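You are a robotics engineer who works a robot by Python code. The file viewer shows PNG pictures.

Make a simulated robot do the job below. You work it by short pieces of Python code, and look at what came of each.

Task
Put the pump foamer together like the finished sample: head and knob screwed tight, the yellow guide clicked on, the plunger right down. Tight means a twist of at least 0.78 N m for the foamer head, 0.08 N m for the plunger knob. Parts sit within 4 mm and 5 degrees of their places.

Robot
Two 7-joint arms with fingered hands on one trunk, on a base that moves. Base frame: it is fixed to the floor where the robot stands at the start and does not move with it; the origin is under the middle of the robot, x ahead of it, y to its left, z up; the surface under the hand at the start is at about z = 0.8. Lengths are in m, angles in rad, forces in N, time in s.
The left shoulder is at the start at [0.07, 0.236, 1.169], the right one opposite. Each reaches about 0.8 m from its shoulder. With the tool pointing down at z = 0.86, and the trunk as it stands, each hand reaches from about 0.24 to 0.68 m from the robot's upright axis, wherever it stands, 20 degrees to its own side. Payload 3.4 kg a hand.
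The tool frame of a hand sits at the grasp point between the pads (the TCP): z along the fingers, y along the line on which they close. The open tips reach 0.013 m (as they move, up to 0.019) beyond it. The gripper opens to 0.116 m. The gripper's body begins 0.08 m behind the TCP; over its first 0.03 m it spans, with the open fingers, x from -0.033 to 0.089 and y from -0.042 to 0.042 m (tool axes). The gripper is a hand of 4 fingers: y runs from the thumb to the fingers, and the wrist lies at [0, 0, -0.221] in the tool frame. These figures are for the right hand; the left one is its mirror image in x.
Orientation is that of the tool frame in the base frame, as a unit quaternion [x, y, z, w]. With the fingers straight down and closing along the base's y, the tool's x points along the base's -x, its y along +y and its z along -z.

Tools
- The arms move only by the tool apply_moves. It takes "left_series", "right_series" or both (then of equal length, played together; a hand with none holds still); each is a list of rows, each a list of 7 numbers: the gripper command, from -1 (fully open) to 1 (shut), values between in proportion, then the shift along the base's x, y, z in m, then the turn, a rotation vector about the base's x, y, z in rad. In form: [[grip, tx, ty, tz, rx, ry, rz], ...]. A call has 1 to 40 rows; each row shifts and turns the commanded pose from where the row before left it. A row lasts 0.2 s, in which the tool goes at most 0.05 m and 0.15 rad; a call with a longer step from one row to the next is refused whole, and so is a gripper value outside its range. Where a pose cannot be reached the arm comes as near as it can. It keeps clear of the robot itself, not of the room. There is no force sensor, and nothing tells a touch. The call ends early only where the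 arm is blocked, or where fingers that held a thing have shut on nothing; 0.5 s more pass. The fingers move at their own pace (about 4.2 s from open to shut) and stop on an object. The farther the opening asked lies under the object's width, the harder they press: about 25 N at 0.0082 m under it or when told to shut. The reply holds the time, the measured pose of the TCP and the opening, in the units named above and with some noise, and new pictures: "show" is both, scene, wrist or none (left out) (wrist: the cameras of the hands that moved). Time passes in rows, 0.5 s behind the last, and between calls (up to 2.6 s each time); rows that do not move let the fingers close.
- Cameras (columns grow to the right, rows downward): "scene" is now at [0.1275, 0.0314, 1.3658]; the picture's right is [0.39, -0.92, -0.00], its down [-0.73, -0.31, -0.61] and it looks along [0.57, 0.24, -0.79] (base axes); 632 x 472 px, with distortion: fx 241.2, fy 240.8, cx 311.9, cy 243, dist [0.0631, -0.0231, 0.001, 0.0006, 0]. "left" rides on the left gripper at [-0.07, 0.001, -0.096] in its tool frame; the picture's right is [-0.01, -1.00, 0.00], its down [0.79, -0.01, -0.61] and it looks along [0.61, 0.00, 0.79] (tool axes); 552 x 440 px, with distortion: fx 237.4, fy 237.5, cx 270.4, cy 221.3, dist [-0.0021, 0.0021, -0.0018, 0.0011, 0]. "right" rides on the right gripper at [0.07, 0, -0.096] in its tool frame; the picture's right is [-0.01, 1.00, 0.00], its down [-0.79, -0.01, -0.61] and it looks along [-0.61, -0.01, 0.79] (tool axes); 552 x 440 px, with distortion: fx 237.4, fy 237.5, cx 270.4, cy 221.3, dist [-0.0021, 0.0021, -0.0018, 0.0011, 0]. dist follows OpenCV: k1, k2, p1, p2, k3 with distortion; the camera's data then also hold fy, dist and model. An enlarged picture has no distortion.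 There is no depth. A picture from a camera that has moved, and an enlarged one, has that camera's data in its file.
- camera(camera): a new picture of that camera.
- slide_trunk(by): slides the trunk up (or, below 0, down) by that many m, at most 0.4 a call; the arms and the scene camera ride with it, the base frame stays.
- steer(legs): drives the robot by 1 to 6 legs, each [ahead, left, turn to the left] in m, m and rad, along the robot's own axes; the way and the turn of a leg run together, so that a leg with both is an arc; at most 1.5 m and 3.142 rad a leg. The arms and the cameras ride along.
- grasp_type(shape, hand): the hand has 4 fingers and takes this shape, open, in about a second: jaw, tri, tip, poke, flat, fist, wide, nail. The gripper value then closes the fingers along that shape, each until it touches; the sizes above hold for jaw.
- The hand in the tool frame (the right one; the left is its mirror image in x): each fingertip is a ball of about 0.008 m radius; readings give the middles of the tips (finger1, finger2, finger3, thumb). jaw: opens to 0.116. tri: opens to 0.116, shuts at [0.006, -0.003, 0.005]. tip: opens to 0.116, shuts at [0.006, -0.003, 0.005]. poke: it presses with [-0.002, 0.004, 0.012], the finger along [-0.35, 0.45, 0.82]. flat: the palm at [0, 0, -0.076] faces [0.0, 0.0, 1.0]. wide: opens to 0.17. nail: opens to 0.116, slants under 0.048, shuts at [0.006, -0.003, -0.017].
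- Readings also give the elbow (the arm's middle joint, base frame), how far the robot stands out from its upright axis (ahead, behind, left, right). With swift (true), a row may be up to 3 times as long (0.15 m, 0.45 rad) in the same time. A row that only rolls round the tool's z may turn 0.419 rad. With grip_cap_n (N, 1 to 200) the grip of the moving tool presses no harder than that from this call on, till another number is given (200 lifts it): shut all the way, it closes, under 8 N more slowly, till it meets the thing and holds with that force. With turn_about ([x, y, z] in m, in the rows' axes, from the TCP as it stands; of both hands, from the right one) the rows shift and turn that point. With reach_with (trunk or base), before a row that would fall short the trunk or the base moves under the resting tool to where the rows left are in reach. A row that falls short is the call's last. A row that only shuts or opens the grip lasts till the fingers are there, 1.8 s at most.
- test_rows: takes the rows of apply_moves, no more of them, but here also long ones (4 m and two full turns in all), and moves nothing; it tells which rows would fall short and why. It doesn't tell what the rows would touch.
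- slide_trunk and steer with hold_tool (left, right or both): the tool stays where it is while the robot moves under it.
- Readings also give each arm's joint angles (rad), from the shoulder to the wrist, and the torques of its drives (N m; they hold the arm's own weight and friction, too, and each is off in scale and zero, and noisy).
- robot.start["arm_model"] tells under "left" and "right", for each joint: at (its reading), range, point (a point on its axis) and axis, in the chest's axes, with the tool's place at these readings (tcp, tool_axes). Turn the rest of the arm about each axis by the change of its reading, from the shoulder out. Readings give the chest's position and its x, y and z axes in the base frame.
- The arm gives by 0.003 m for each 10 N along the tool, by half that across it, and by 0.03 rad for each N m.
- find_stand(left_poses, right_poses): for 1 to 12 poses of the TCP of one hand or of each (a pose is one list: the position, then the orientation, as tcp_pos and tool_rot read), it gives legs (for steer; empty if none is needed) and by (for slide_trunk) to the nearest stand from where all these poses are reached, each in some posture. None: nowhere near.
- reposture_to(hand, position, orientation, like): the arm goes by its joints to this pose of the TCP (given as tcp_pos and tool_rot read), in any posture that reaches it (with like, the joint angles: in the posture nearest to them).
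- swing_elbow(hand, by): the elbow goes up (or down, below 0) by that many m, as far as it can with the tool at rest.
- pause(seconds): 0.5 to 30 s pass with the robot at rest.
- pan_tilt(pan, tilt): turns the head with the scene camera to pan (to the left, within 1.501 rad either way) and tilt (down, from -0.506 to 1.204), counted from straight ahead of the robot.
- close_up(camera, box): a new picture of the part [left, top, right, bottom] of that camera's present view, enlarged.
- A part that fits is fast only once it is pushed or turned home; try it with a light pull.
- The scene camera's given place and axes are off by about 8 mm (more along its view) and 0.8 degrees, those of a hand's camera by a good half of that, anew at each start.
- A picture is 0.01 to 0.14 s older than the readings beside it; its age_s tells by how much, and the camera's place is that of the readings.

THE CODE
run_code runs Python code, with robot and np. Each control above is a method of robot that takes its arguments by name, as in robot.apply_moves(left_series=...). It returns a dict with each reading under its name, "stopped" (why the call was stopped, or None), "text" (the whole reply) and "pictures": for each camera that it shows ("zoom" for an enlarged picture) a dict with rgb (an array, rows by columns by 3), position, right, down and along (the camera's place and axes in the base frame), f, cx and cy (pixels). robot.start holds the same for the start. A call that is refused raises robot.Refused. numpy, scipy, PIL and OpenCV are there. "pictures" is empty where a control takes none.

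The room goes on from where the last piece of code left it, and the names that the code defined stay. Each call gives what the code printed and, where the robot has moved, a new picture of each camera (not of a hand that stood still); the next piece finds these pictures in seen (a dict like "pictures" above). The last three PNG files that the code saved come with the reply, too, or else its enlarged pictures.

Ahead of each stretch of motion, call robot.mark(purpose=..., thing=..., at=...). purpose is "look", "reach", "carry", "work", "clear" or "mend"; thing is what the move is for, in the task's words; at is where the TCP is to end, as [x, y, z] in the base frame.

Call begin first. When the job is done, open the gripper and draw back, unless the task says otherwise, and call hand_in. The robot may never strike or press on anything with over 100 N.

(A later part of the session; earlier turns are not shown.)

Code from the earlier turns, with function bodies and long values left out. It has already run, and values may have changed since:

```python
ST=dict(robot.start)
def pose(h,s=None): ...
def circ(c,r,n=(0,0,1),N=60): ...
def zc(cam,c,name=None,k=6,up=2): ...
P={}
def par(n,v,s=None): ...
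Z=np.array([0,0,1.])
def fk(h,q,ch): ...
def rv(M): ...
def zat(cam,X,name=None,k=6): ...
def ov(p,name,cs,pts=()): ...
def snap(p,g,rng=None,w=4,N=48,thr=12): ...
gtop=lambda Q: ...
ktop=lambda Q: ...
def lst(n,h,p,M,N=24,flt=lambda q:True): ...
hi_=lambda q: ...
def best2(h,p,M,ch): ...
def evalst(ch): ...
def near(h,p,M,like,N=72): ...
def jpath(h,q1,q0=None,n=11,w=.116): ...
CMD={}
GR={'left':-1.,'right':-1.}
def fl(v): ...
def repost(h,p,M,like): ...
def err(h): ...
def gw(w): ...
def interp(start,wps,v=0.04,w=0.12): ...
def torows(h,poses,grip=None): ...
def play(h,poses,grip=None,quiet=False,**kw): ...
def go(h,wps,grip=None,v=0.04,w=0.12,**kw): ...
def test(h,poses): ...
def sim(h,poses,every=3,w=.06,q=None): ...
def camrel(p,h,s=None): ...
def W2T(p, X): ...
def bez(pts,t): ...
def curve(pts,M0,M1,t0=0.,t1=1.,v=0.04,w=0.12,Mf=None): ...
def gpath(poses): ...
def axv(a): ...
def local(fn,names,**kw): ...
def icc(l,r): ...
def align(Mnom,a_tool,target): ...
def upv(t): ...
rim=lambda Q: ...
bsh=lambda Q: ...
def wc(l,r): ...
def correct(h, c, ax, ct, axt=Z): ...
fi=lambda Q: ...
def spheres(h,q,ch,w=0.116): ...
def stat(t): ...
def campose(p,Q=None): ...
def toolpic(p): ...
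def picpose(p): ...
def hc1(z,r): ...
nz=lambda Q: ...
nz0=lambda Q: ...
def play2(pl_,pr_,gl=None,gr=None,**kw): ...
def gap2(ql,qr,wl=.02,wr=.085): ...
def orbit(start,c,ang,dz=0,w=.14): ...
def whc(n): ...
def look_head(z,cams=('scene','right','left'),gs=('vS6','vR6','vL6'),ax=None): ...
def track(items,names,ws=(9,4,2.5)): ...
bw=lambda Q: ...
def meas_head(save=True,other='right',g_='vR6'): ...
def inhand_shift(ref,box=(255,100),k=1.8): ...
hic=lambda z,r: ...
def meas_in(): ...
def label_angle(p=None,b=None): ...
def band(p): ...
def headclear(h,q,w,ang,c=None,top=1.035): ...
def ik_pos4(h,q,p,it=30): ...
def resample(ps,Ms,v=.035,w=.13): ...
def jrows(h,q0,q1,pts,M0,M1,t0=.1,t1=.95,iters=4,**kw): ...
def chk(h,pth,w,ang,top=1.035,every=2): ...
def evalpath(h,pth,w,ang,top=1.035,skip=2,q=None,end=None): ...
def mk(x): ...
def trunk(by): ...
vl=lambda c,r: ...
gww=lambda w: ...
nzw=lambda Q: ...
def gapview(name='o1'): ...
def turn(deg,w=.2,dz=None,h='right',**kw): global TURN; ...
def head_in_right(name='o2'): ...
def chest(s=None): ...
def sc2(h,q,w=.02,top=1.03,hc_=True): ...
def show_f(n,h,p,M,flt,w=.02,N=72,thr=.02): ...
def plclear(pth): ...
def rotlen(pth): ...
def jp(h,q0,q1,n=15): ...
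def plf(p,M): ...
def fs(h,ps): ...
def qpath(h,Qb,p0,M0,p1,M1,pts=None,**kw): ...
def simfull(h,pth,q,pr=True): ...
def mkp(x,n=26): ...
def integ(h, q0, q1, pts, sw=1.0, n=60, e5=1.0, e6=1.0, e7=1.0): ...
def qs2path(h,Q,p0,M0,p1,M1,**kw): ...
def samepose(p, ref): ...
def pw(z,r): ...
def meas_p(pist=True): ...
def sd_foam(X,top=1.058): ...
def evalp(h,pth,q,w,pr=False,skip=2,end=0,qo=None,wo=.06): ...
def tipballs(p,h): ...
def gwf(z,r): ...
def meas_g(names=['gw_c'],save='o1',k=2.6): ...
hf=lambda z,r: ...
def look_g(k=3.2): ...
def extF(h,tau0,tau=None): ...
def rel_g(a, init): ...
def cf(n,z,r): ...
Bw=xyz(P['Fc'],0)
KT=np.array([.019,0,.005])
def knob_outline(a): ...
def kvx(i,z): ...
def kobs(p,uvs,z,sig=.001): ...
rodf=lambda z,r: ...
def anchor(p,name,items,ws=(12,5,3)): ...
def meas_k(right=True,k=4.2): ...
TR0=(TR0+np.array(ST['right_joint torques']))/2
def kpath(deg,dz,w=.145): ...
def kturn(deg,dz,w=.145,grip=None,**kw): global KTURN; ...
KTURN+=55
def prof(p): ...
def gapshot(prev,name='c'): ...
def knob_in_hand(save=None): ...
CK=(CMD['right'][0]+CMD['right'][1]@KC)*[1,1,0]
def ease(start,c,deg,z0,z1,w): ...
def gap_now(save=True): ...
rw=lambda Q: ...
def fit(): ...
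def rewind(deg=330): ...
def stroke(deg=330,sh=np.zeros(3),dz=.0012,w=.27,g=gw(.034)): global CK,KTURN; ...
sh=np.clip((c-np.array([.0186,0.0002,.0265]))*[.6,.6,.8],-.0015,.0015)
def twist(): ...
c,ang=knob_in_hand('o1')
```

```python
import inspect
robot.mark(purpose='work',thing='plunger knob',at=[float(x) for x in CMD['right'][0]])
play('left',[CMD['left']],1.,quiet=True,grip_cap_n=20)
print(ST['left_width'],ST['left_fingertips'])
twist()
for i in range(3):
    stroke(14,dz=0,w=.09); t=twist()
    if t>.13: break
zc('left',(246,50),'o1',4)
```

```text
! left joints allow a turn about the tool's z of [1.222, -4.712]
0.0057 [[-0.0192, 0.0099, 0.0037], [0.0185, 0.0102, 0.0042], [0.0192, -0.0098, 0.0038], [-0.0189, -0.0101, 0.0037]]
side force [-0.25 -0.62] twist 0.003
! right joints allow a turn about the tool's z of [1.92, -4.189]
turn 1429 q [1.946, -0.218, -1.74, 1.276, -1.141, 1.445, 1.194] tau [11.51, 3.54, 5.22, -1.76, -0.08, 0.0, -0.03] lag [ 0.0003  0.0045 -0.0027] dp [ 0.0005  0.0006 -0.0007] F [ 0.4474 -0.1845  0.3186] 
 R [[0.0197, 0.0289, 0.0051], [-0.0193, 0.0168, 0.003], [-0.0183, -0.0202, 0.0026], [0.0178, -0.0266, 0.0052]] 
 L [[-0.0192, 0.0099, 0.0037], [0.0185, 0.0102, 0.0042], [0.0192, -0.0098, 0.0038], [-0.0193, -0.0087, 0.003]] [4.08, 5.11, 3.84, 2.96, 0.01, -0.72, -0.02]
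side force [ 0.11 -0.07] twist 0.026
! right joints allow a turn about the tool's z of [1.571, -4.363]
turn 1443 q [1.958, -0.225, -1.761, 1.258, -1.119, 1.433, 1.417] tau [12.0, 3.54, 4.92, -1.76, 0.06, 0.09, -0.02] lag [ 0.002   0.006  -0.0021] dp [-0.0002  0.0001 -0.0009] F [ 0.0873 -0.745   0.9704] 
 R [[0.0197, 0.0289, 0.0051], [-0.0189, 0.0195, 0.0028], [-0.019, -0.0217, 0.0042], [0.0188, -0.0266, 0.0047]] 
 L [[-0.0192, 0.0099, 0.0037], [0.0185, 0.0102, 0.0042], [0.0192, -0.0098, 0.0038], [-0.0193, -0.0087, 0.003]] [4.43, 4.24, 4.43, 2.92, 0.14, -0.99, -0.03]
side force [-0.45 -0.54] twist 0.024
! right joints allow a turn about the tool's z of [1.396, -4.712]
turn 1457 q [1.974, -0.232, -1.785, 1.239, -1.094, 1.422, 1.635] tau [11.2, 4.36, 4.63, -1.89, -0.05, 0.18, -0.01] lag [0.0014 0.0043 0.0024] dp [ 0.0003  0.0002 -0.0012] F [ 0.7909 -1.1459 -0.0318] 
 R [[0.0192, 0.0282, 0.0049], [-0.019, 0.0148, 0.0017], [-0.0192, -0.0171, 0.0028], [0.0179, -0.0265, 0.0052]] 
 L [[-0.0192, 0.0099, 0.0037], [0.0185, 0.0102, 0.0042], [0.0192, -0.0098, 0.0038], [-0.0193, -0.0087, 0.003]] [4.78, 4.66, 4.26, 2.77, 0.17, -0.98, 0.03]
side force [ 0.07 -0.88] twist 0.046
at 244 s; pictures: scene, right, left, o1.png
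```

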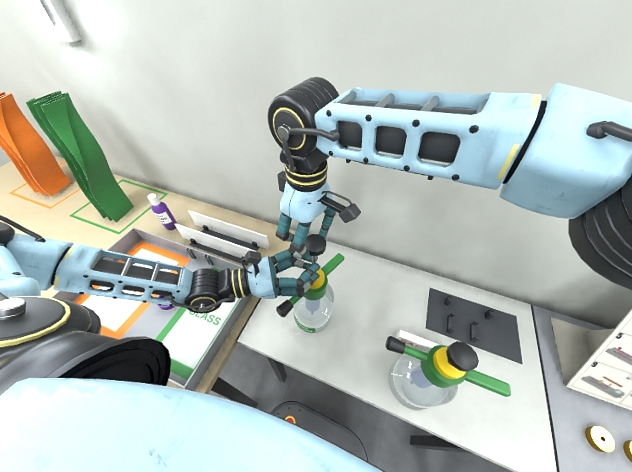

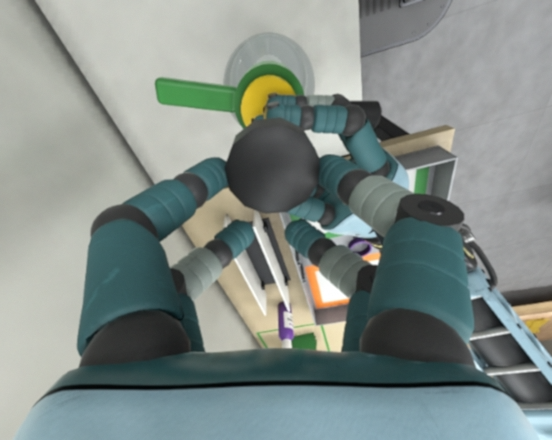

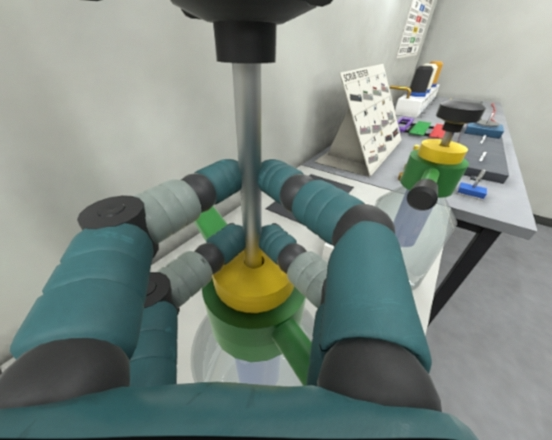

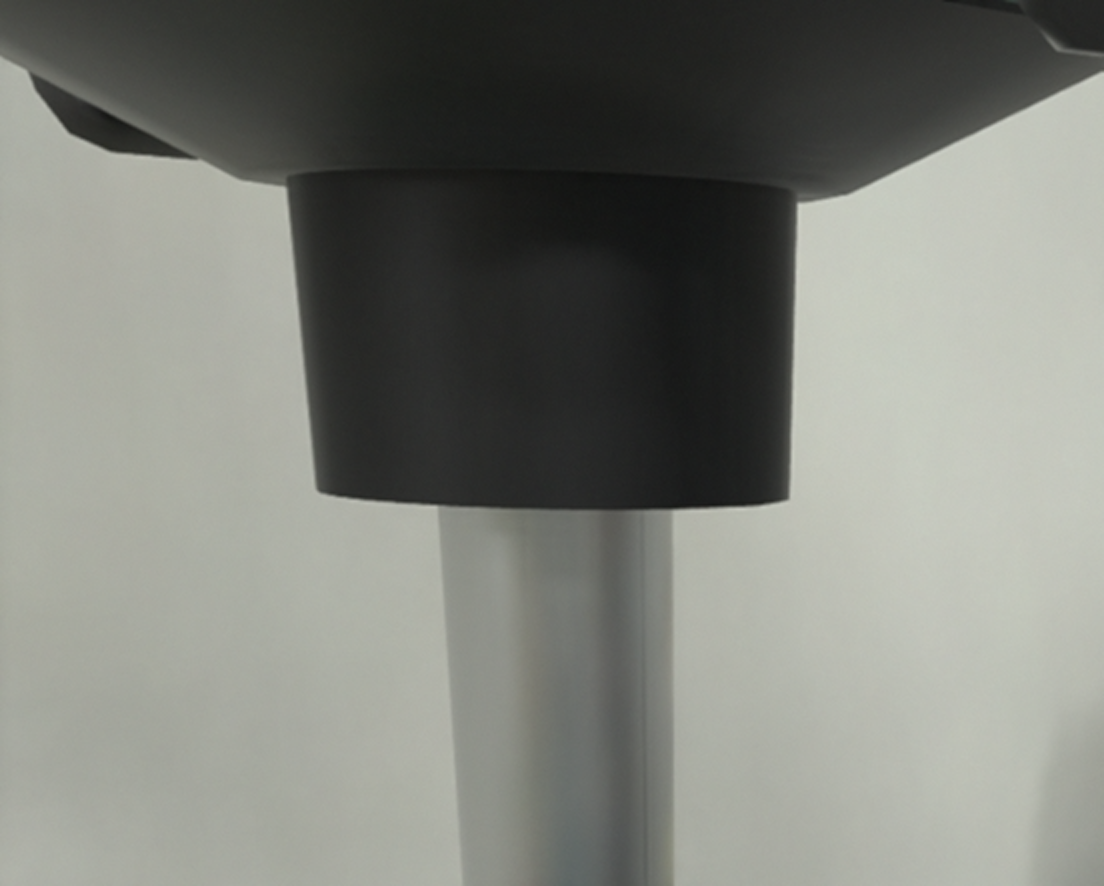

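```python
from PIL import Image
def rodpic():
    r=robot.close_up(camera='left',box=[200,40,292,113]);return r['pictures']['zoom']['rgb']
ims=[rodpic()]
for i in range(2):
    stroke(14,dz=0,w=.09); t=twist(); ims.append(rodpic())
    if t>.13: break
print(ims[0].shape)
Image.fromarray(np.hstack([im[200:850,330:780] for im in ims])).save('o1.png')
print(knob_in_hand('o2'))
```

```text
! right joints allow a turn about the tool's z of [1.222, -4.887]
turn 1471 q [1.993, -0.23, -1.808, 1.236, -1.068, 1.407, 1.862] tau [11.81, 3.88, 4.54, -1.94, 0.12, 0.24, 0.05] lag [0.0044 0.0009 0.0002] dp [ 0.0002 -0.0013 -0.0011] F [ 0.0993 -1.4772  0.867 ] 
 R [[0.0192, 0.0282, 0.0049], [-0.0186, 0.0174, 0.0031], [-0.0189, -0.0189, 0.0037], [0.0194, -0.0269, 0.0051]] 
 L [[-0.0192, 0.0099, 0.0037], [0.019, 0.0115, 0.0038], [0.0192, -0.0098, 0.0038], [-0.0193, -0.0087, 0.003]] [4.72, 5.32, 4.47, 3.18, 0.16, -1.15, -0.01]
side force [-0.64 -1.2 ] twist 0.098
! right joints allow a turn about the tool's z of [1.047, -5.061]
turn 1485 q [2.009, -0.237, -1.833, 1.223, -1.035, 1.396, 2.089] tau [12.51, 7.67, 1.0, -3.65, -1.98, 1.25, -0.26] lag [ 0.003   0.0066 -0.0025] dp [-0.0011  0.0005 -0.0008] F [ 9.653  -5.4359 -0.8854] 
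 R [[0.0194, 0.0329, 0.0048], [-0.0189, 0.0209, 0.0038], [-0.0185, -0.0244, 0.0034], [0.0188, -0.0252, 0.0052]] 
 L [[-0.0192, 0.0029, 0.0012], [0.0184, 0.0028, 0.0011], [0.0193, -0.0022, 0.0012], [-0.0198, -0.004, 0.0018]] [3.51, 7.45, 2.91, 2.78, -0.42, -1.31, -0.04]
side force [ 8.74 -5.14] twist -0.013
(443, 552, 3)
knob in tool [0.0178 0.0048 0.0273] flat turned cw by 13.8 deg amp 0.0003 0.91
(array([0.0178, 0.0048, 0.0273]), np.float64(13.794709730593572))
at 247 s; pictures: scene, right, left, o1.png, o2.png
```

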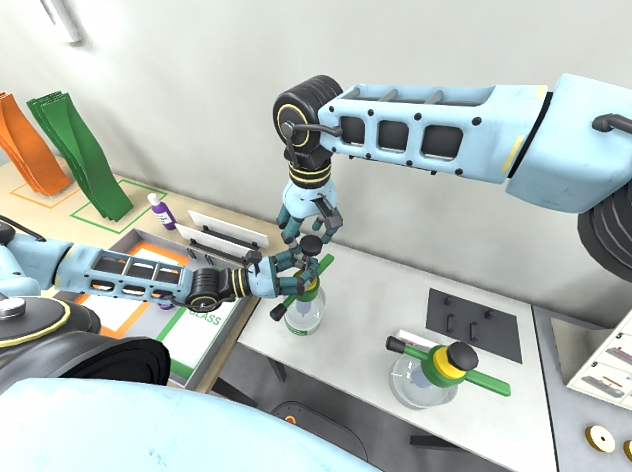

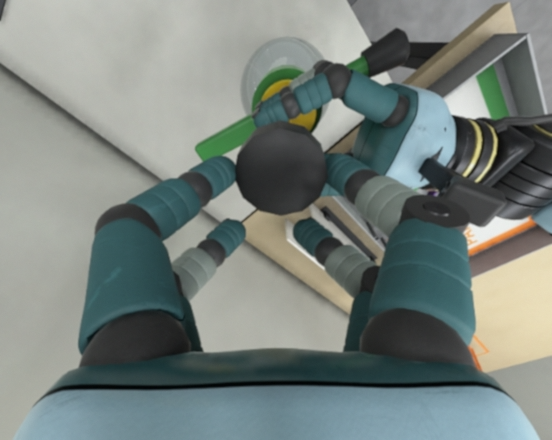

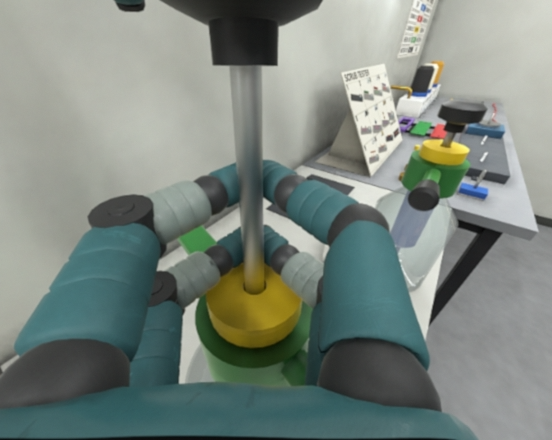

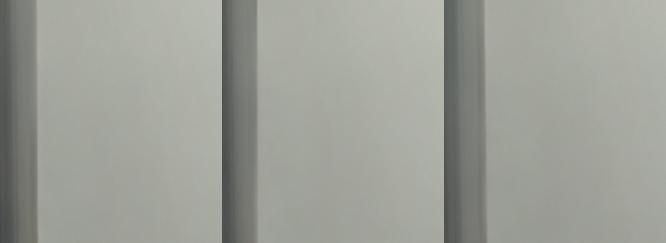

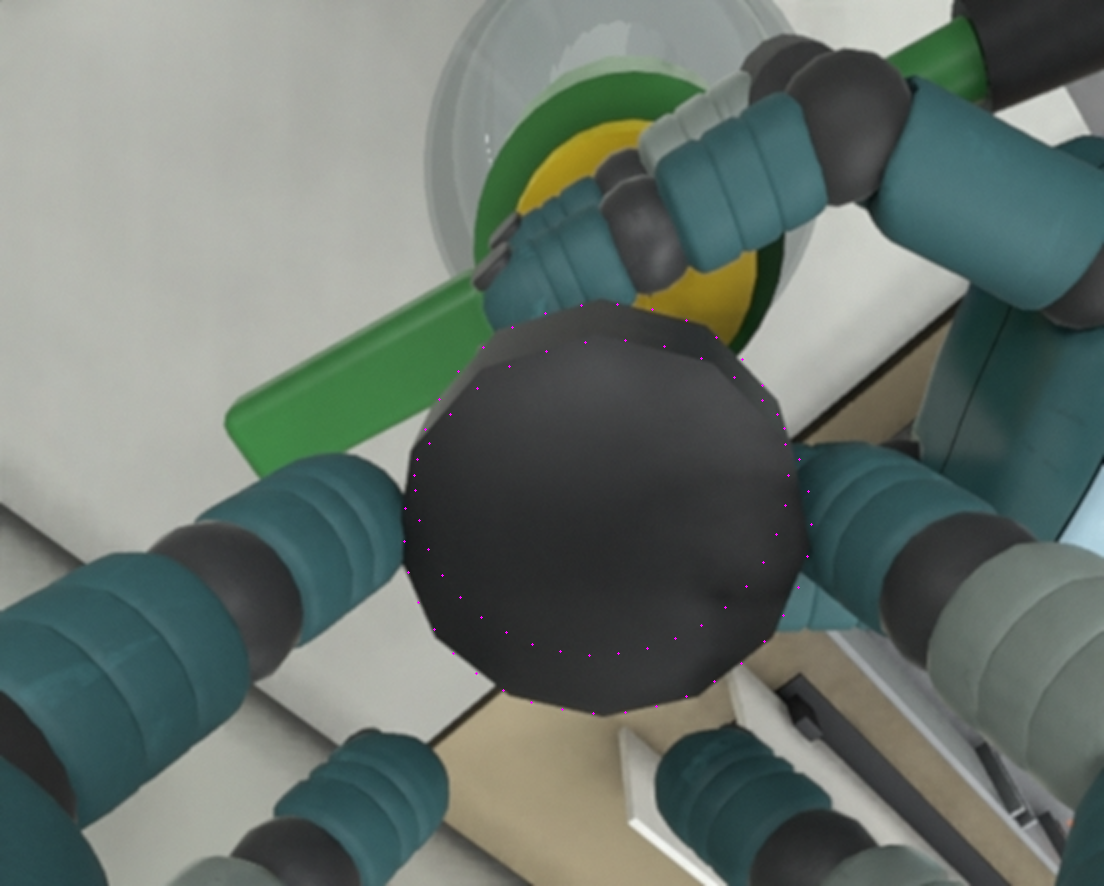

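```python
s=zat('scene',Bw+0.95*Z,'o1',k=3)
l=zat('left',Bw+1.02*Z,'o2',k=2)
print({k:(np.round(v,4)) for k,v in P.items()})
```

```text
{'scene_t': array([ 0.0042,  0.0009, -0.0063]), 'scene_r': array([ 0.0037,  0.0047, -0.0068]), 'left_t': array([0.0085, 0.0002, 0.0017]), 'left_r': array([0.0007, 0.0045, 0.0002]), 'right_t': array([-0.0012,  0.003 , -0.0046]), 'right_r': array([-0.0002,  0.0048,  0.0061]), 'rt': np.float64(0.0076), 'zt': np.float64(0.8007), 'tc': array([0.2582, 0.329 ]), 'ta': np.float64(0.2914), 'tw': np.float64(0.7683), 'td': np.float64(0.433), 'l_w1': array([ 0.6256, -0.4621,  0.8172]), 'l_w2': array([ 0.6487, -0.5386,  0.8172]), 'l_card': array([ 0.7054, -0.3955,  0.8133]), 'l_matBR': array([ 0.8242, -0.2564,  0.8028]), 'l_g1': array([0.3475, 0.5513, 0.8059]), 'l_gL': array([0.2297, 0.479 , 0.8058]), 'h0': array([0.4095, 0.3239]), 'h_top': np.float64(0.0524), 'h_cap': np.float64(0.0401), 'h_ri': np.float64(0.0159), 'h_ro': np.float64(0.02), 'h_R': np.float64(0.033), 'b0': array([0.4512, 0.2098]), 'b_h': np.float64(0.1898), 'b_rm': np.float64(0.025), 'b_R': np.float64(0.0552), 'b_sh': np.float64(0.1298), 's0': array([ 0.4652, -0.0904]), 's_hb': np.float64(0.1727), 's_gt': np.float64(0.2293), 'g_R': np.float64(0.025), 'g_h': np.float64(0.0142), 'g_ri': np.float64(0.006), 's_dip': np.float64(0.0122), 'g0': array([0.6211, 0.2703]), 'g_top': np.float64(0.0133), 'k0': array([0.5906, 0.0776]), 'k_a': np.float64(-0.0), 'k_R': np.float64(0.0217), 'k_top': np.float64(0.0273), 'k_h': np.float64(0.0129), 's_kt': np.float64(0.2752), 's_ka': np.float64(-0.0), 'c0': array([ 0.6624, -0.0832,  0.8339]), 'c_a': np.float64(-1.2807), 'c_Rf': np.float64(0.0259), 'c_ri': np.float64(0.0154), 'c_R': np.float64(0.0205), 'c_L': np.float64(0.1809), 'c_Lb': np.float64(0.1181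), 'c_rd': np.float64(0.0033), 'c_ft': np.float64(0.0029), 'p0': array([ 0.7276, -0.0563,  0.8339]), 'p_a': np.float64(-1.278), 'p_r0': np.float64(0.0128), 'p_R': np.float64(0.0149), 'p_h': np.float64(0.0141), 'p_rr': np.float64(0.005), 'p_Ls': np.float64(0.171), 'p_L': np.float64(0.179), 'p_rt': np.float64(0.003), 's_kb': np.float64(0.248), 'k_rh': np.float64(0.01), 'vR1_t': array([0.0011, 0.0007, 0.0001]), 'vR1_r': array([ 0.0016, -0.0001, -0.0018]), 'vS1_t': array([-0.0001,  0.    ,  0.    ]), 'vS1_r': array([ 0.0001,  0.0002, -0.0001]), 'vL1_t': array([-0.    , -0.0001,  0.0006]), 'vL1_r': array([0.0037, 0.0006, 0.0007]), 'vR2_t': array([-0.0004, -0.0005, -0.0005]), 'vR2_r': array([-0.0011,  0.0012,  0.0011]), 'vR3_t': array([-0.0006, -0.0008,  0.    ]), 'vR3_r': array([ 0.0005, -0.    , -0.0015]), 'vR0_t': array([ 0.0009,  0.0009, -0.0002]), 'vR0_r': array([0.0005, 0.0017, 0.0013]), 'ic_a': array([ 0.8203, -0.    ]), 'ic_c': array([-0.0081, -0.    , -0.0067]), 'vS2_t': array([ 0.0001, -0.0001,  0.    ]), 'vS2_r': array([ 0.0001,  0.    , -0.0001]), 'vL2_t': array([-0.0003,  0.0004,  0.0002]), 'vL2_r': array([ 0.0012, -0.0014, -0.0007]), 'vR4_t': array([-0.0003,  0.0009, -0.0004]), 'vR4_r': array([-0.0011,  0.0001,  0.0011]), 'w1_c': array([0.4518, 0.2103, 1.1938]), 'w1_t': array([0.0188, 0.0576]), 'c_D': np.float64(0.1147), 'vR5_t': array([-0.0006, -0.    ,  0.0003]), 'vR5_r': array([-0.0008, -0.    ,  0.    ]), 'vS3_t': array([0.0001, 0.0001, 0.0002]), 'vS3_r': array([ 0.0001, -0.0003,  0.0002]), 'vL3_t': array([-0.0001,  0.0005, -0.0001]), 'vL3_r': array([ 0.002 , -0.0003, -0.0001]), 'fl': array([0.4519, 0.211 , 0.9944]), 'left_b': array([-0.0022,  0.0005,  0.0006]), 'right_b': array([-0.0003, -0.0003,  0.0003]), 'vL4_t': array([ 0.0004, -0.0007, -0.0014]), 'vL4_r':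 array([-0.0008,  0.0002,  0.0001]), 'h1': array([0.4851, 0.3391]), 'vL5_t': array([-0.0012, -0.0009,  0.0007]), 'vL5_r': array([ 0.0011, -0.001 , -0.0007]), 'h1_a': np.float64(0.288), 'n_z': np.float64(0.032), 'n_r': np.float64(0.0114), 'n_L': np.float64(0.108), 'h0_a': np.float64(0.288), 'vS6_t': array([ 0.0002,  0.0001, -0.0001]), 'vS6_r': array([ 0.0003, -0.0002, -0.    ]), 'vR6_t': array([ 0.0006, -0.0008, -0.    ]), 'vR6_r': array([ 0.0001, -0.0006, -0.0005]), 'vL6_t': array([0.0009, 0.0003, 0.0004]), 'vL6_r': array([-0.0002, -0.0008,  0.0001]), 'w2_c': array([0.4518, 0.2127, 1.0093]), 'w2_t': array([-0.0114, -0.0202]), 'h_in': np.float64(0.021), 'hw_c': array([0.4483, 0.2077, 0.9732]), 'hw_t': array([0., 0.]), 'bw': array([0.4467, 0.2079]), 'hi_c': array([-0.0674, -0.    ,  0.0335]), 'vR7_t': array([0., 0., 0.]), 'vR7_r': array([0., 0., 0.]), 'hw_a': np.float64(0.7555), 'pw_c': array([0.4469, 0.2084, 1.029 ]), 'pw_t': array([-0.0002, -0.0014]), 'p_tt': np.float64(0.002), 'vR8_t': array([-0.0002,  0.0008, -0.0004]), 'vR8_r': array([-0.0015, -0.0005,  0.0002]), 'vS8_t': array([ 0.0002, -0.0008, -0.0002]), 'vS8_r': array([0., 0., 0.]), 'hxy': array([0.4485, 0.2089]), 'gw_c': array([0.4463, 0.2099, 1.0104]), 'gw_t': array([ 0.002, -0.015]), 'vL9_t': array([-0.0004,  0.0002, -0.0008]), 'vL9_r': array([-0.0006, -0.0004,  0.0001]), 'vS9_t': array([0., 0., 0.]), 'vS9_r': array([0., 0., 0.]), 'rod': array([0.448 , 0.2098]), 'gq': array([0.4471, 0.2097, 1.0304]), 'hq': array([0.4471, 0.2092, 1.0135]), 'vL10_t': array([0.0003, 0.0006, 0.    ]), 'vL10_r': array([-0.0003, -0.0003,  0.0006]), 'Fc': array([0.4474, 0.2091, 1.0133]), 'Fgt': np.float64(0.0165), 'Fgb': np.float64(0.002), 'Fhb': np.float64(-0.04), 'Fsh': np.float64(0.035), 'Sc': array([ 0.4652, -0.0904,  1.0135]), 'Sgt':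 np.float64(0.0165), 'Sgb': np.float64(0.0025), 'Shb': np.float64(-0.04), 'Ssh': np.float64(0.036), 'kw_c': array([0.4416, 0.2136, 1.1254]), 'kw_t': array([0., 0.]), 'k_lo': np.float64(0.0143), 'vR11_t': array([ 0.0007, -0.0012, -0.0006]), 'vR11_r': array([-0.0004, -0.0008,  0.0019]), 'vL11_t': array([ 0.0013,  0.0006, -0.0004]), 'vL11_r': array([-0.0004, -0.0006,  0.0002]), 'vS11_t': array([-0.0002,  0.0001,  0.    ]), 'vS11_r': array([ 0.0002,  0.0002, -0.0005]), 'kw_a': np.float64(2.8991), 'k_Rv': np.float64(0.022), 'vLa_t': array([ 0.0005,  0.0008, -0.0009]), 'vLa_r': array([ 0.0017,  0.0014, -0.0002]), 'vRa_t': array([0.0008, 0.0013, 0.0002]), 'vRa_r': array([ 0.0002, -0.0001, -0.    ]), 'vSa_t': array([ 0.0004,  0.0003, -0.001 ]), 'vSa_r': array([-0.0002, -0.    , -0.    ]), 'rw': array([0.4484, 0.2094]), 'rwt': array([0.0078, 0.0013])}
at 247 s; pictures: o1.png, o2.png
```

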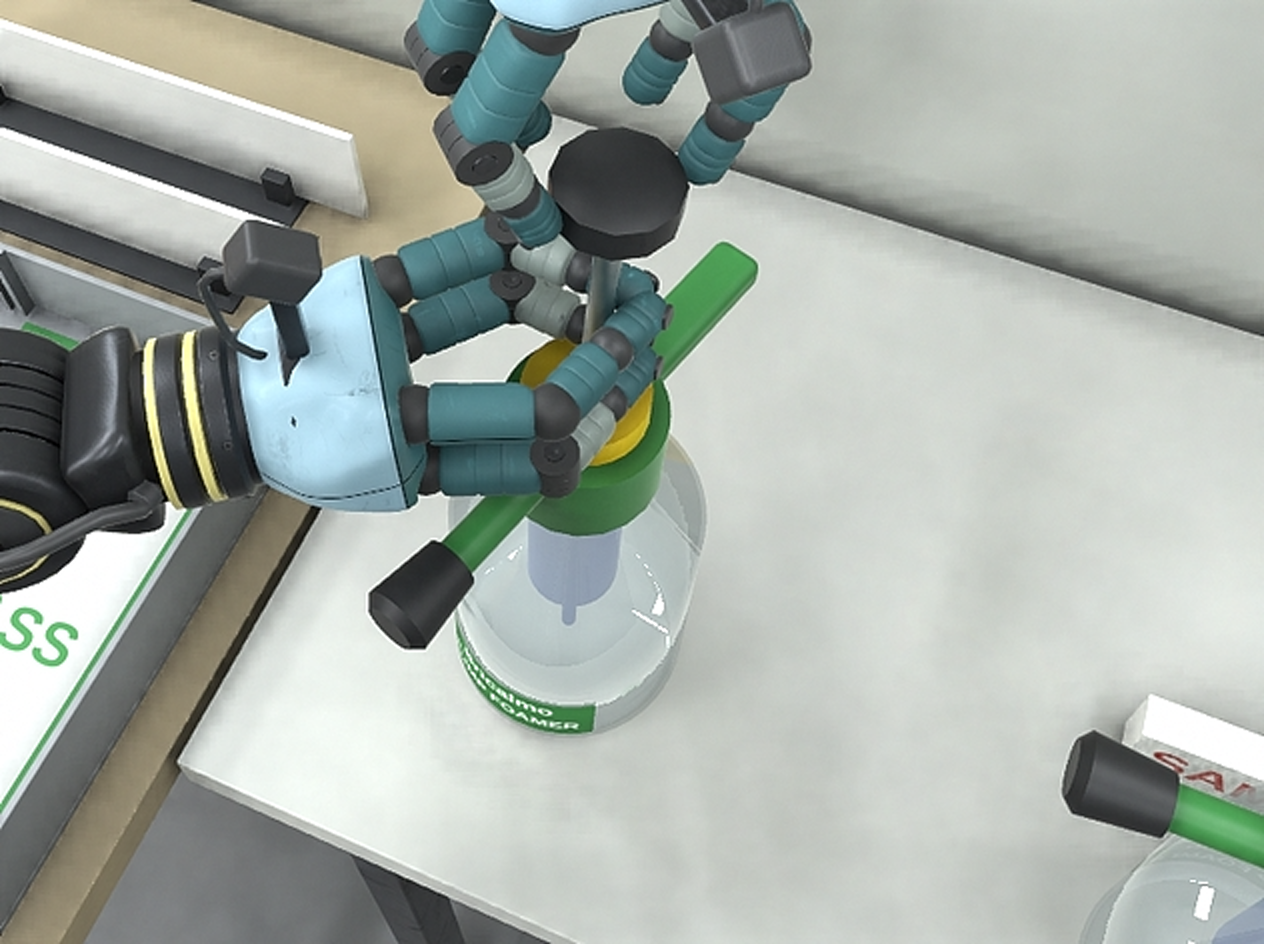

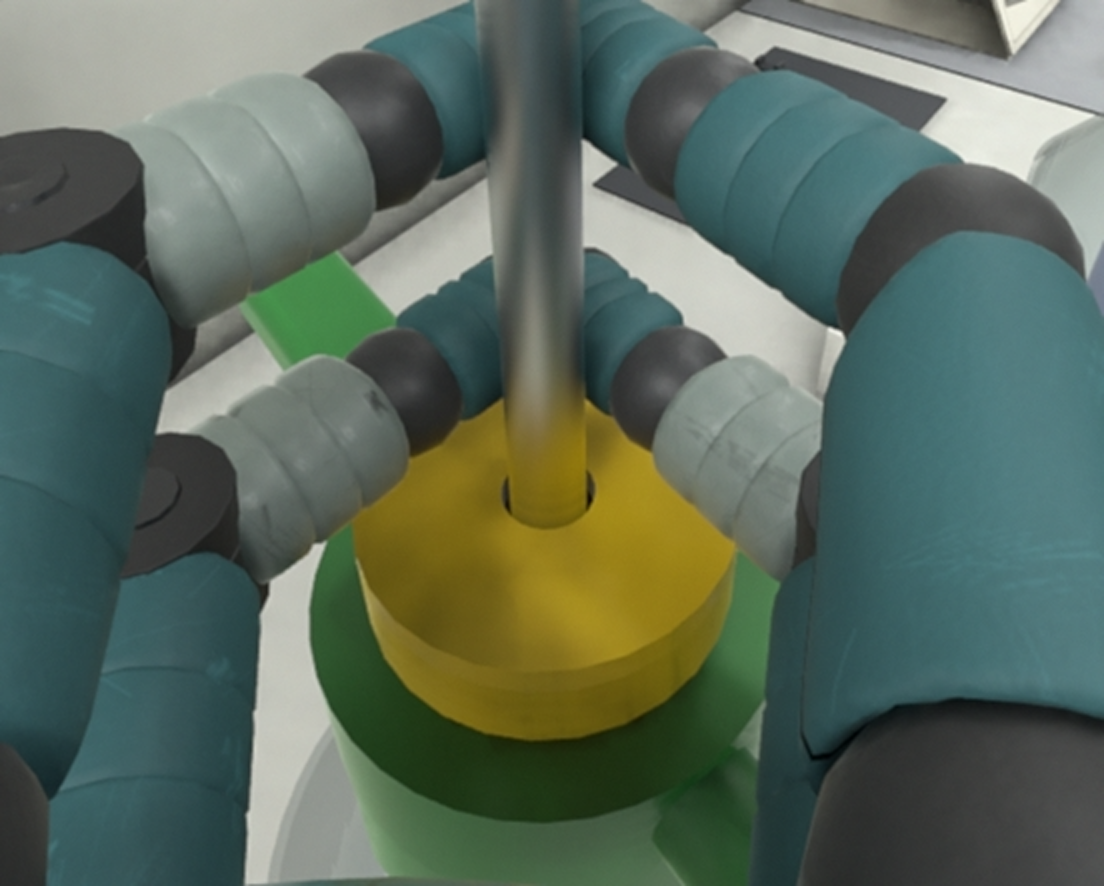

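```python
print(pose('left'),pose('right'),CMD)
print(ST['text'])
```

```text
(array([0.4466, 0.2106, 1.0645]), array([[-0.0018,  0.6114,  0.7913],
       [-0.0009,  0.7913, -0.6114],
       [-1.    , -0.0018, -0.0009]])) (array([0.4551, 0.2282, 1.1522]), array([[-0.4487, -0.8937, -0.0066],
       [-0.8937,  0.4486,  0.003 ],
       [ 0.0003,  0.0072, -1.    ]])) {'left': (array([0.4443, 0.2121, 1.0658]), array([[-0.    ,  0.6087,  0.7934],
       [-0.    ,  0.7934, -0.6087],
       [-1.    ,  0.    ,  0.    ]])), 'right': (array([0.4562, 0.2277, 1.153 ]), array([[-0.4464, -0.8948,  0.    ],
       [-0.8948,  0.4464, -0.    ],
       [-0.    ,  0.    , -1.    ]]))}
time_s: 247.1
left_tcp_pos: [0.4466, 0.2106, 1.0645]
left_tool_rot: [0.228, 0.67, -0.229, 0.669]
left_width: 0.0025
left_shape: jaw
left_fingertips: [[-0.0192, 0.0029, 0.0012], [0.0184, 0.0028, 0.0011], [0.0193, -0.0022, 0.0012], [-0.0198, -0.004, 0.0018]]
left_joint angles: [0.84, 1.417, -1.78, 2.208, -2.107, -0.634, -1.751]
left_joint torques: [3.51, 7.45, 2.91, 2.78, -0.42, -1.31, -0.04]
left_elbow: [0.089, 0.4946, 1.2578]
right_tcp_pos: [0.4551, 0.2282, 1.1522]
right_tool_rot: [-0.525, 0.851, 0.003, -0.002]
right_width: 0.0349
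right_shape: jaw
right_fingertips: [[0.0194, 0.0329, 0.0048], [-0.0189, 0.0209, 0.0038], [-0.0185, -0.0244, 0.0034], [0.0188, -0.0252, 0.0052]]
right_joint angles: [2.009, -0.237, -1.833, 1.223, -1.035, 1.396, 2.089]
right_joint torques: [12.51, 7.67, 1.0, -3.65, -1.98, 1.25, -0.26]
right_elbow: [0.4465, -0.0791, 1.4107]
right joints allow a turn about the tool's z of: [1.047, -5.061]
trunk travel left (down, up): [-0.816, 0.124]
robot x, y, heading: [0.1131, -0.0159, 0.271]
stands out: [0.463, 0.263, 0.57, 0.298]
chest position: [0.1119, -0.0165, 1.3099]
chest axes: [[0.9639, 0.2664, -0.0024], [-0.2664, 0.9639, -0.0015], [0.0019, 0.0021, 1.0]]
head pan, tilt: [0.4, 0.908]
at 247 s; pictures: none, as the robot has not moved
```

```python
def tf(z,r): return lambda Q:(Q['Tc']+z*upv(Q['Tt']),upv(Q['Tt']),r)
def m_foam():
    return [circ(*(lambda c,n,r:(c,r,n))(*tf(z,r)(P)),60) for z,r in [(.0165,.025),(.002,.025),(0,.033),(-.04,.033),(-.2126,.0552),(-.083,.0552),(.0165,.006)]]
zl=CMD['left'][1][:,2]
par('Tc',np.array([.4474,.2091,1.0133])-.014*zl,.02); par('Tt',(.06*zl)[:2],.1)
print(upv(P['Tt']))
s=zat('scene',Bw+0.95*Z,None,k=3); l=zat('left',Bw+1.02*Z,None,k=2); a=zat('right',Bw+1.0*Z,None,k=2.5)
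ov(s,'o1',m_foam());ov(l,'o2',m_foam());ov(a,'o3',m_foam())
```

```text
[ 0.0475 -0.0365  0.9982]
at 247 s; pictures: o1.png, o2.png, o3.png
```

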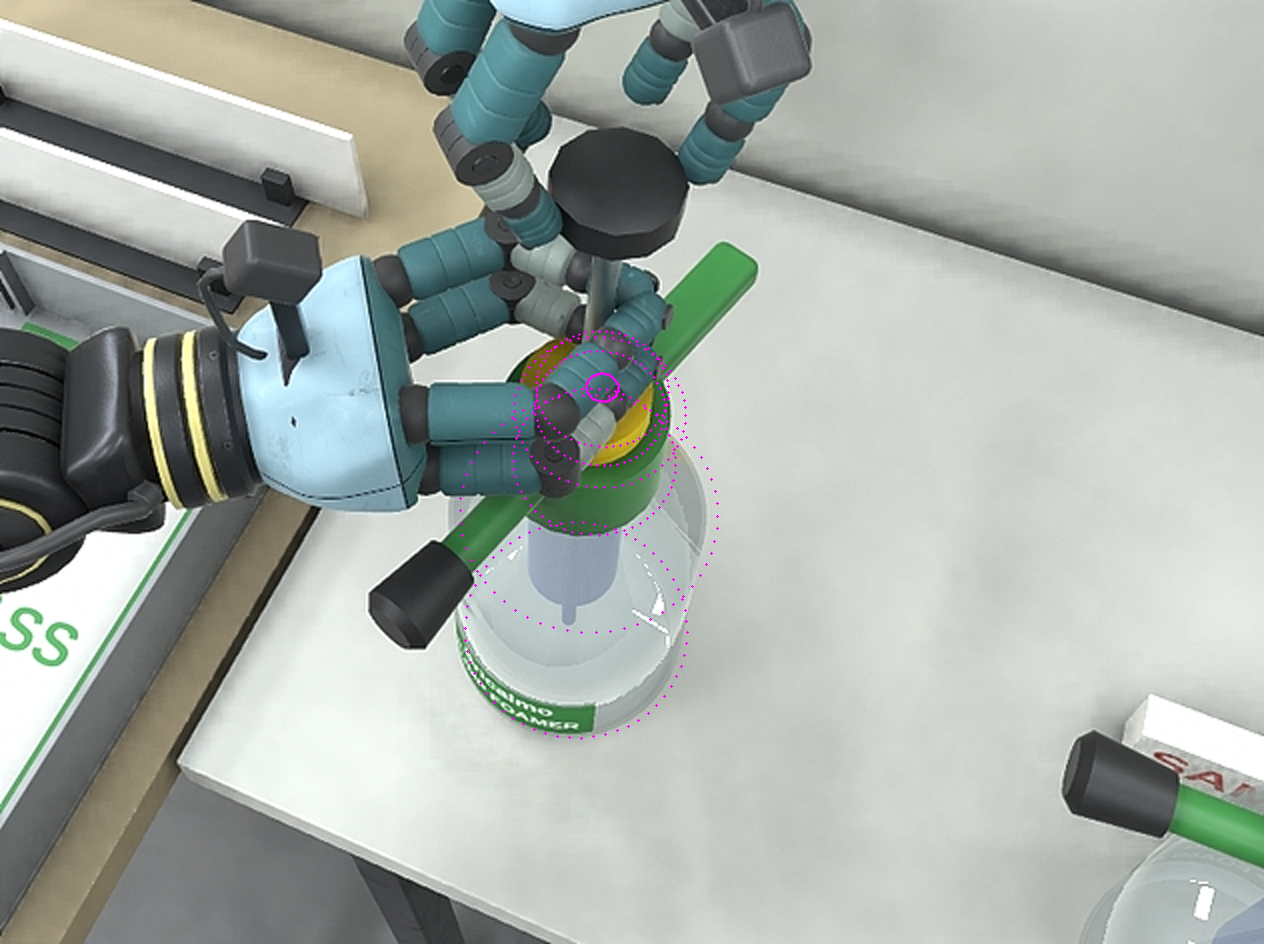

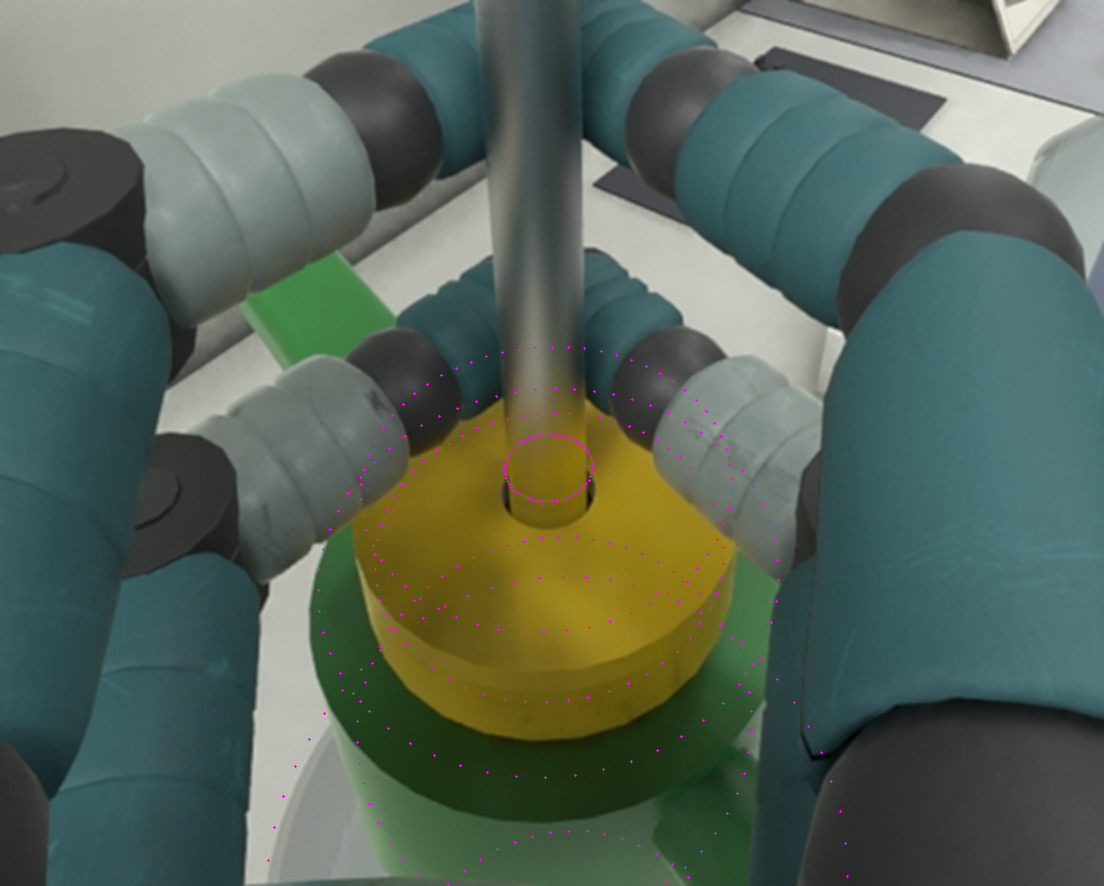

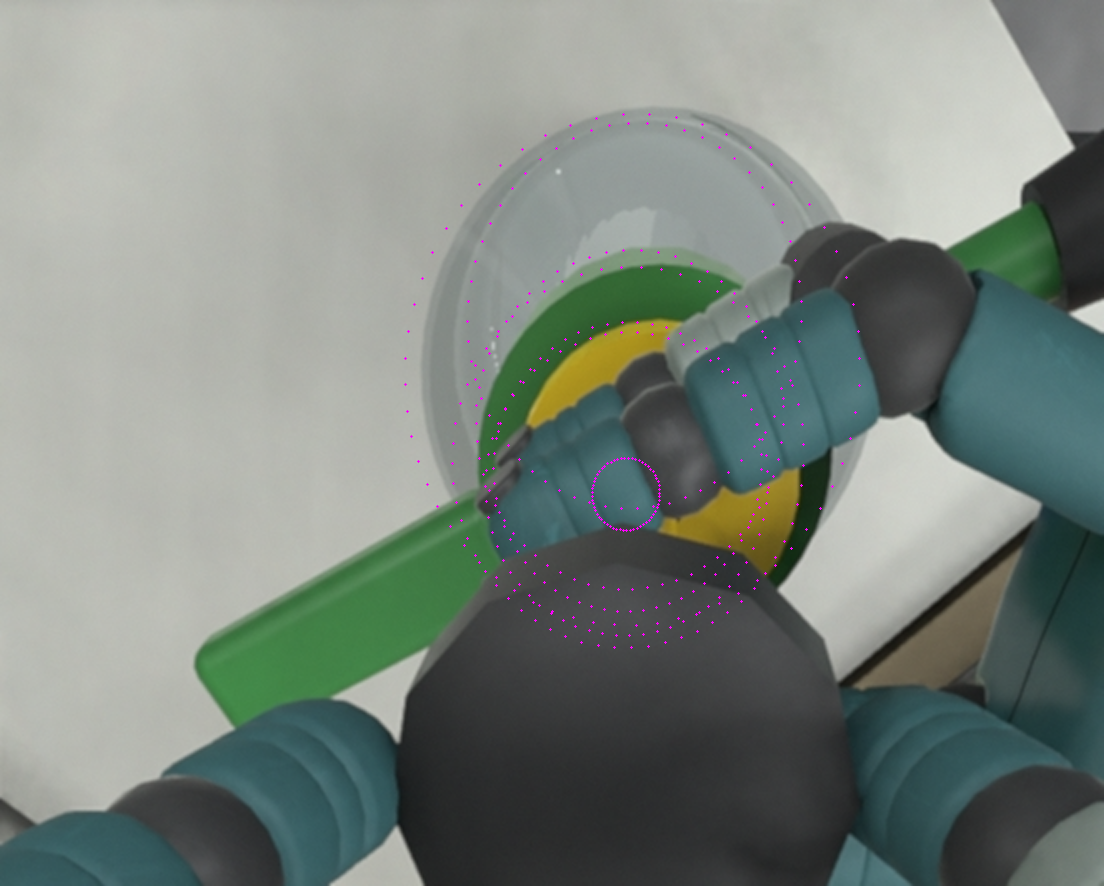

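```python
par('Tc',np.array([.4474,.2091,1.0143])-.0195*zl,.02); par('Tt',(.085*zl)[:2],.1)
items=[(l,tf(.002,.0249),[(-160,-20)],.001),(l,tf(0,.0329),[(-170,-10)],.001),(l,tf(.0165,.0249),[(-170,-10)],.001),
(a,tf(.002,.0249),[(80,150)],.001),(a,tf(0,.0329),[(60,170)],.001),(a,tf(-.2126,.0552),[(60,120)],.002),(a,tf(-.083,.0552),[(170,210)],.002),
(s,tf(-.2126,.0552),[(-160,-20)],.002),(s,tf(-.04,.033),[(-150,-30)],.002),(s,tf(-.083,.0552),[(-10,40)],.002)]
print(track(items,['Tc','Tt'],(14,8,4)),P['Tc'],P['Tt'],np.degrees(np.linalg.norm(P['Tt'])))
u=upv(P['Tt']);print('bottom',P['Tc']-.2126*u,'at left pinch',P['Tc']+.051*u,'knob',P['Tc']+.132*u,P['kw_c'])
ov(s,'o1',m_foam());ov(l,'o2',m_foam());ov(a,'o3',m_foam())
```

```text
1.89 [0.4323 0.2202 1.0133] [ 0.0459 -0.0316] 3.190543220092162
bottom [0.4226 0.227  0.8011] at left pinch [0.4347 0.2186 1.0642] knob [0.4384 0.2161 1.1451] [0.4416 0.2136 1.1254]
at 247 s; pictures: o1.png, o2.png, o3.png
```

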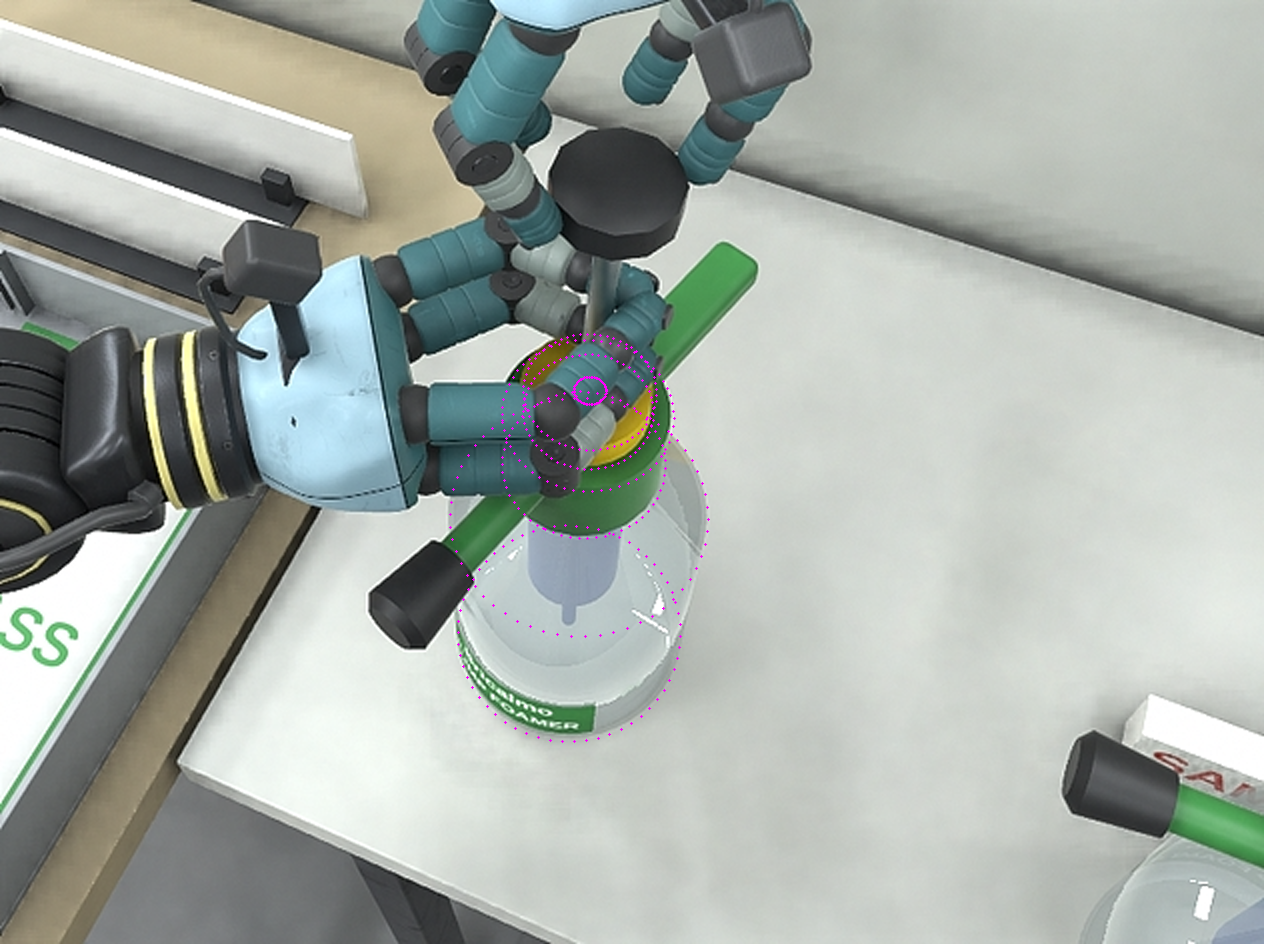

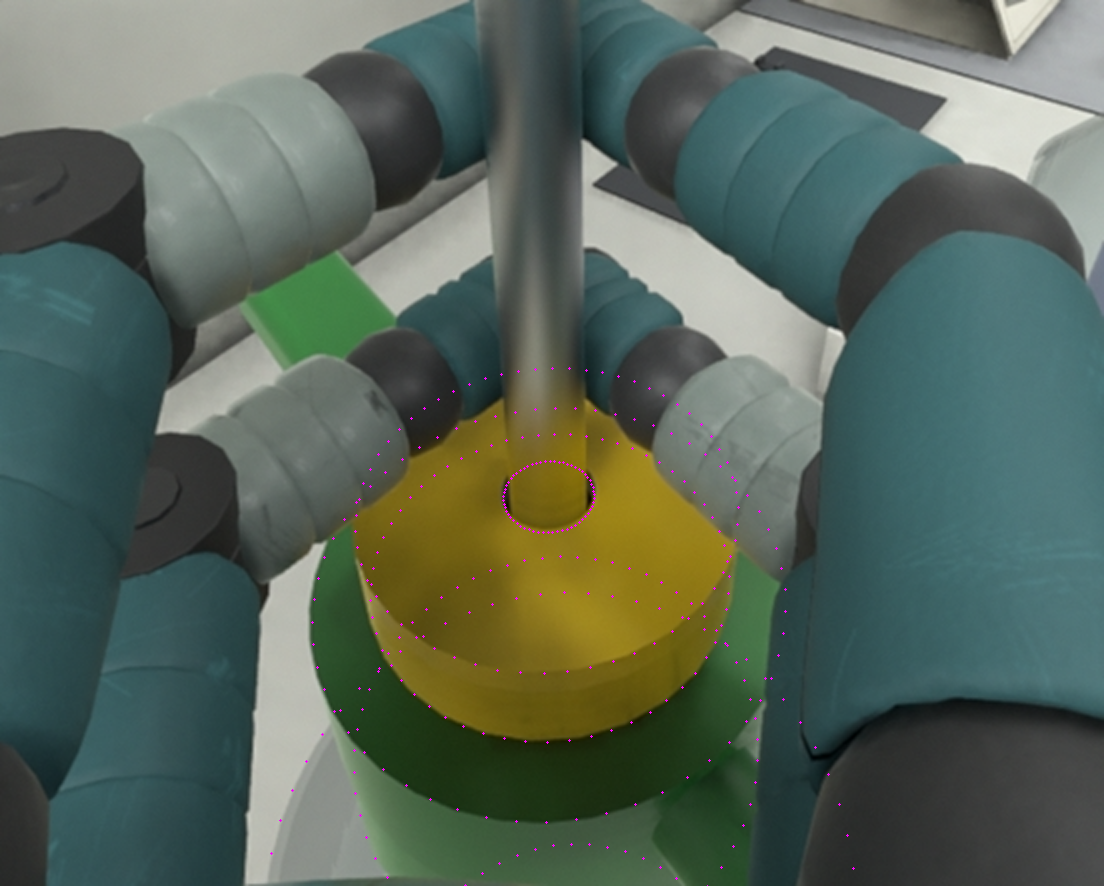

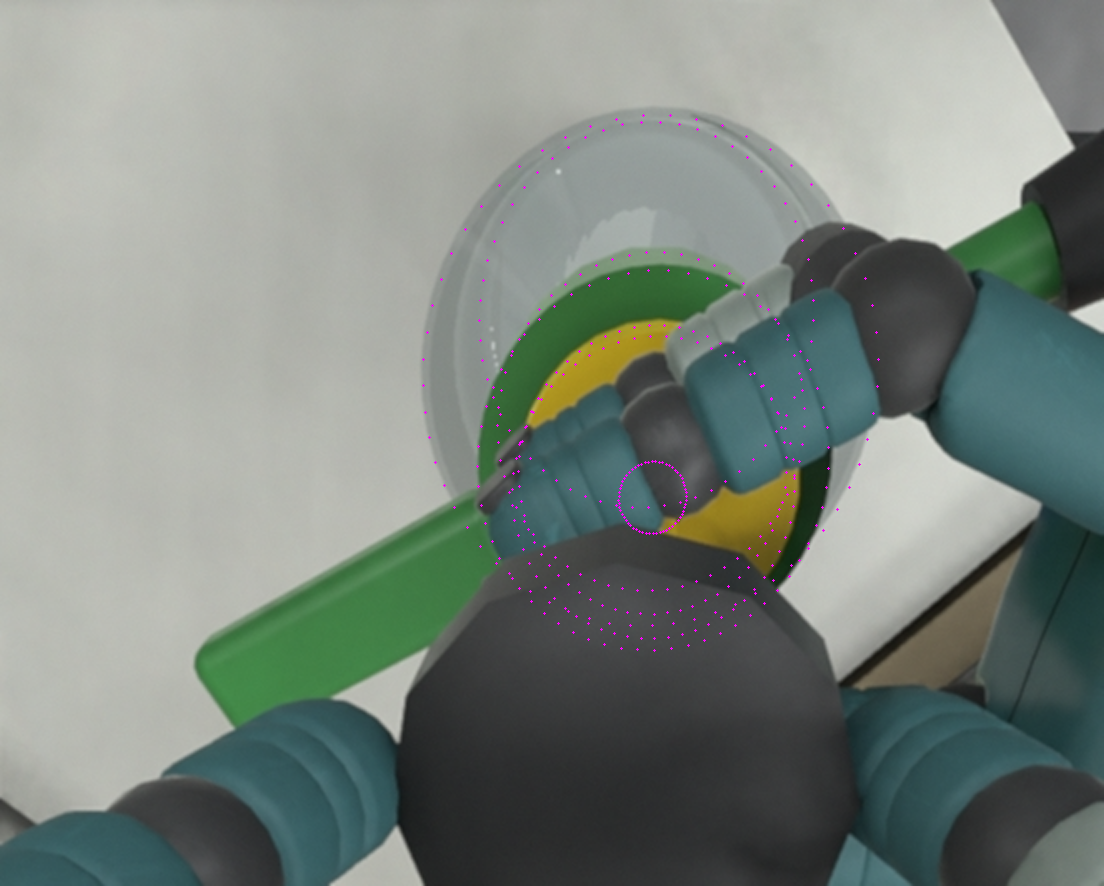

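```python
import cv2
def enh(im):
    g=im.astype(np.float32);return np.clip(255*(g/255)**.55,0,255).astype(np.uint8)
Image.fromarray(np.hstack([enh(im) for im in ims])).save('o1.png')
def edges(im,r0,r1):
    g=im[r0:r1].astype(np.float32).mean(2);out=[]
    for row in g:
        dd=np.gradient(cv2.GaussianBlur(row[None],(0,0),1.2)[0]);i=np.argmin(dd[:280]);j=280+np.argmax(dd[280:])
        f=lambda k:k+.5*(dd[k-1]-dd[k+1])/(dd[k-1]-2*dd[k]+dd[k+1])
        out.append((f(i),f(j)))
    return np.median(out,0)
for im in ims:
    e=edges(im,140,220);g=im[:,230:320].astype(np.float32).mean((1,2));print(e,e[1]-e[0],np.argmax(np.gradient(g)))
pr=[]
for im in ims:
    g=im[265:440,205:350].astype(np.float32).mean(2);g=g-cv2.GaussianBlur(g,(0,0),4);pr.append(np.clip(128+g*18,0,255).astype(np.uint8))
Image.fromarray(np.hstack(pr)).resize((1305,525)).save('o2.png')
```

```text
[192.4251 365.9775] 173.55244546290487 143
[190.763  364.5781] 173.81510363519192 145
[175.0243 369.7632] 194.73889243975282 156
at 247 s; pictures: o1.png, o2.png
```

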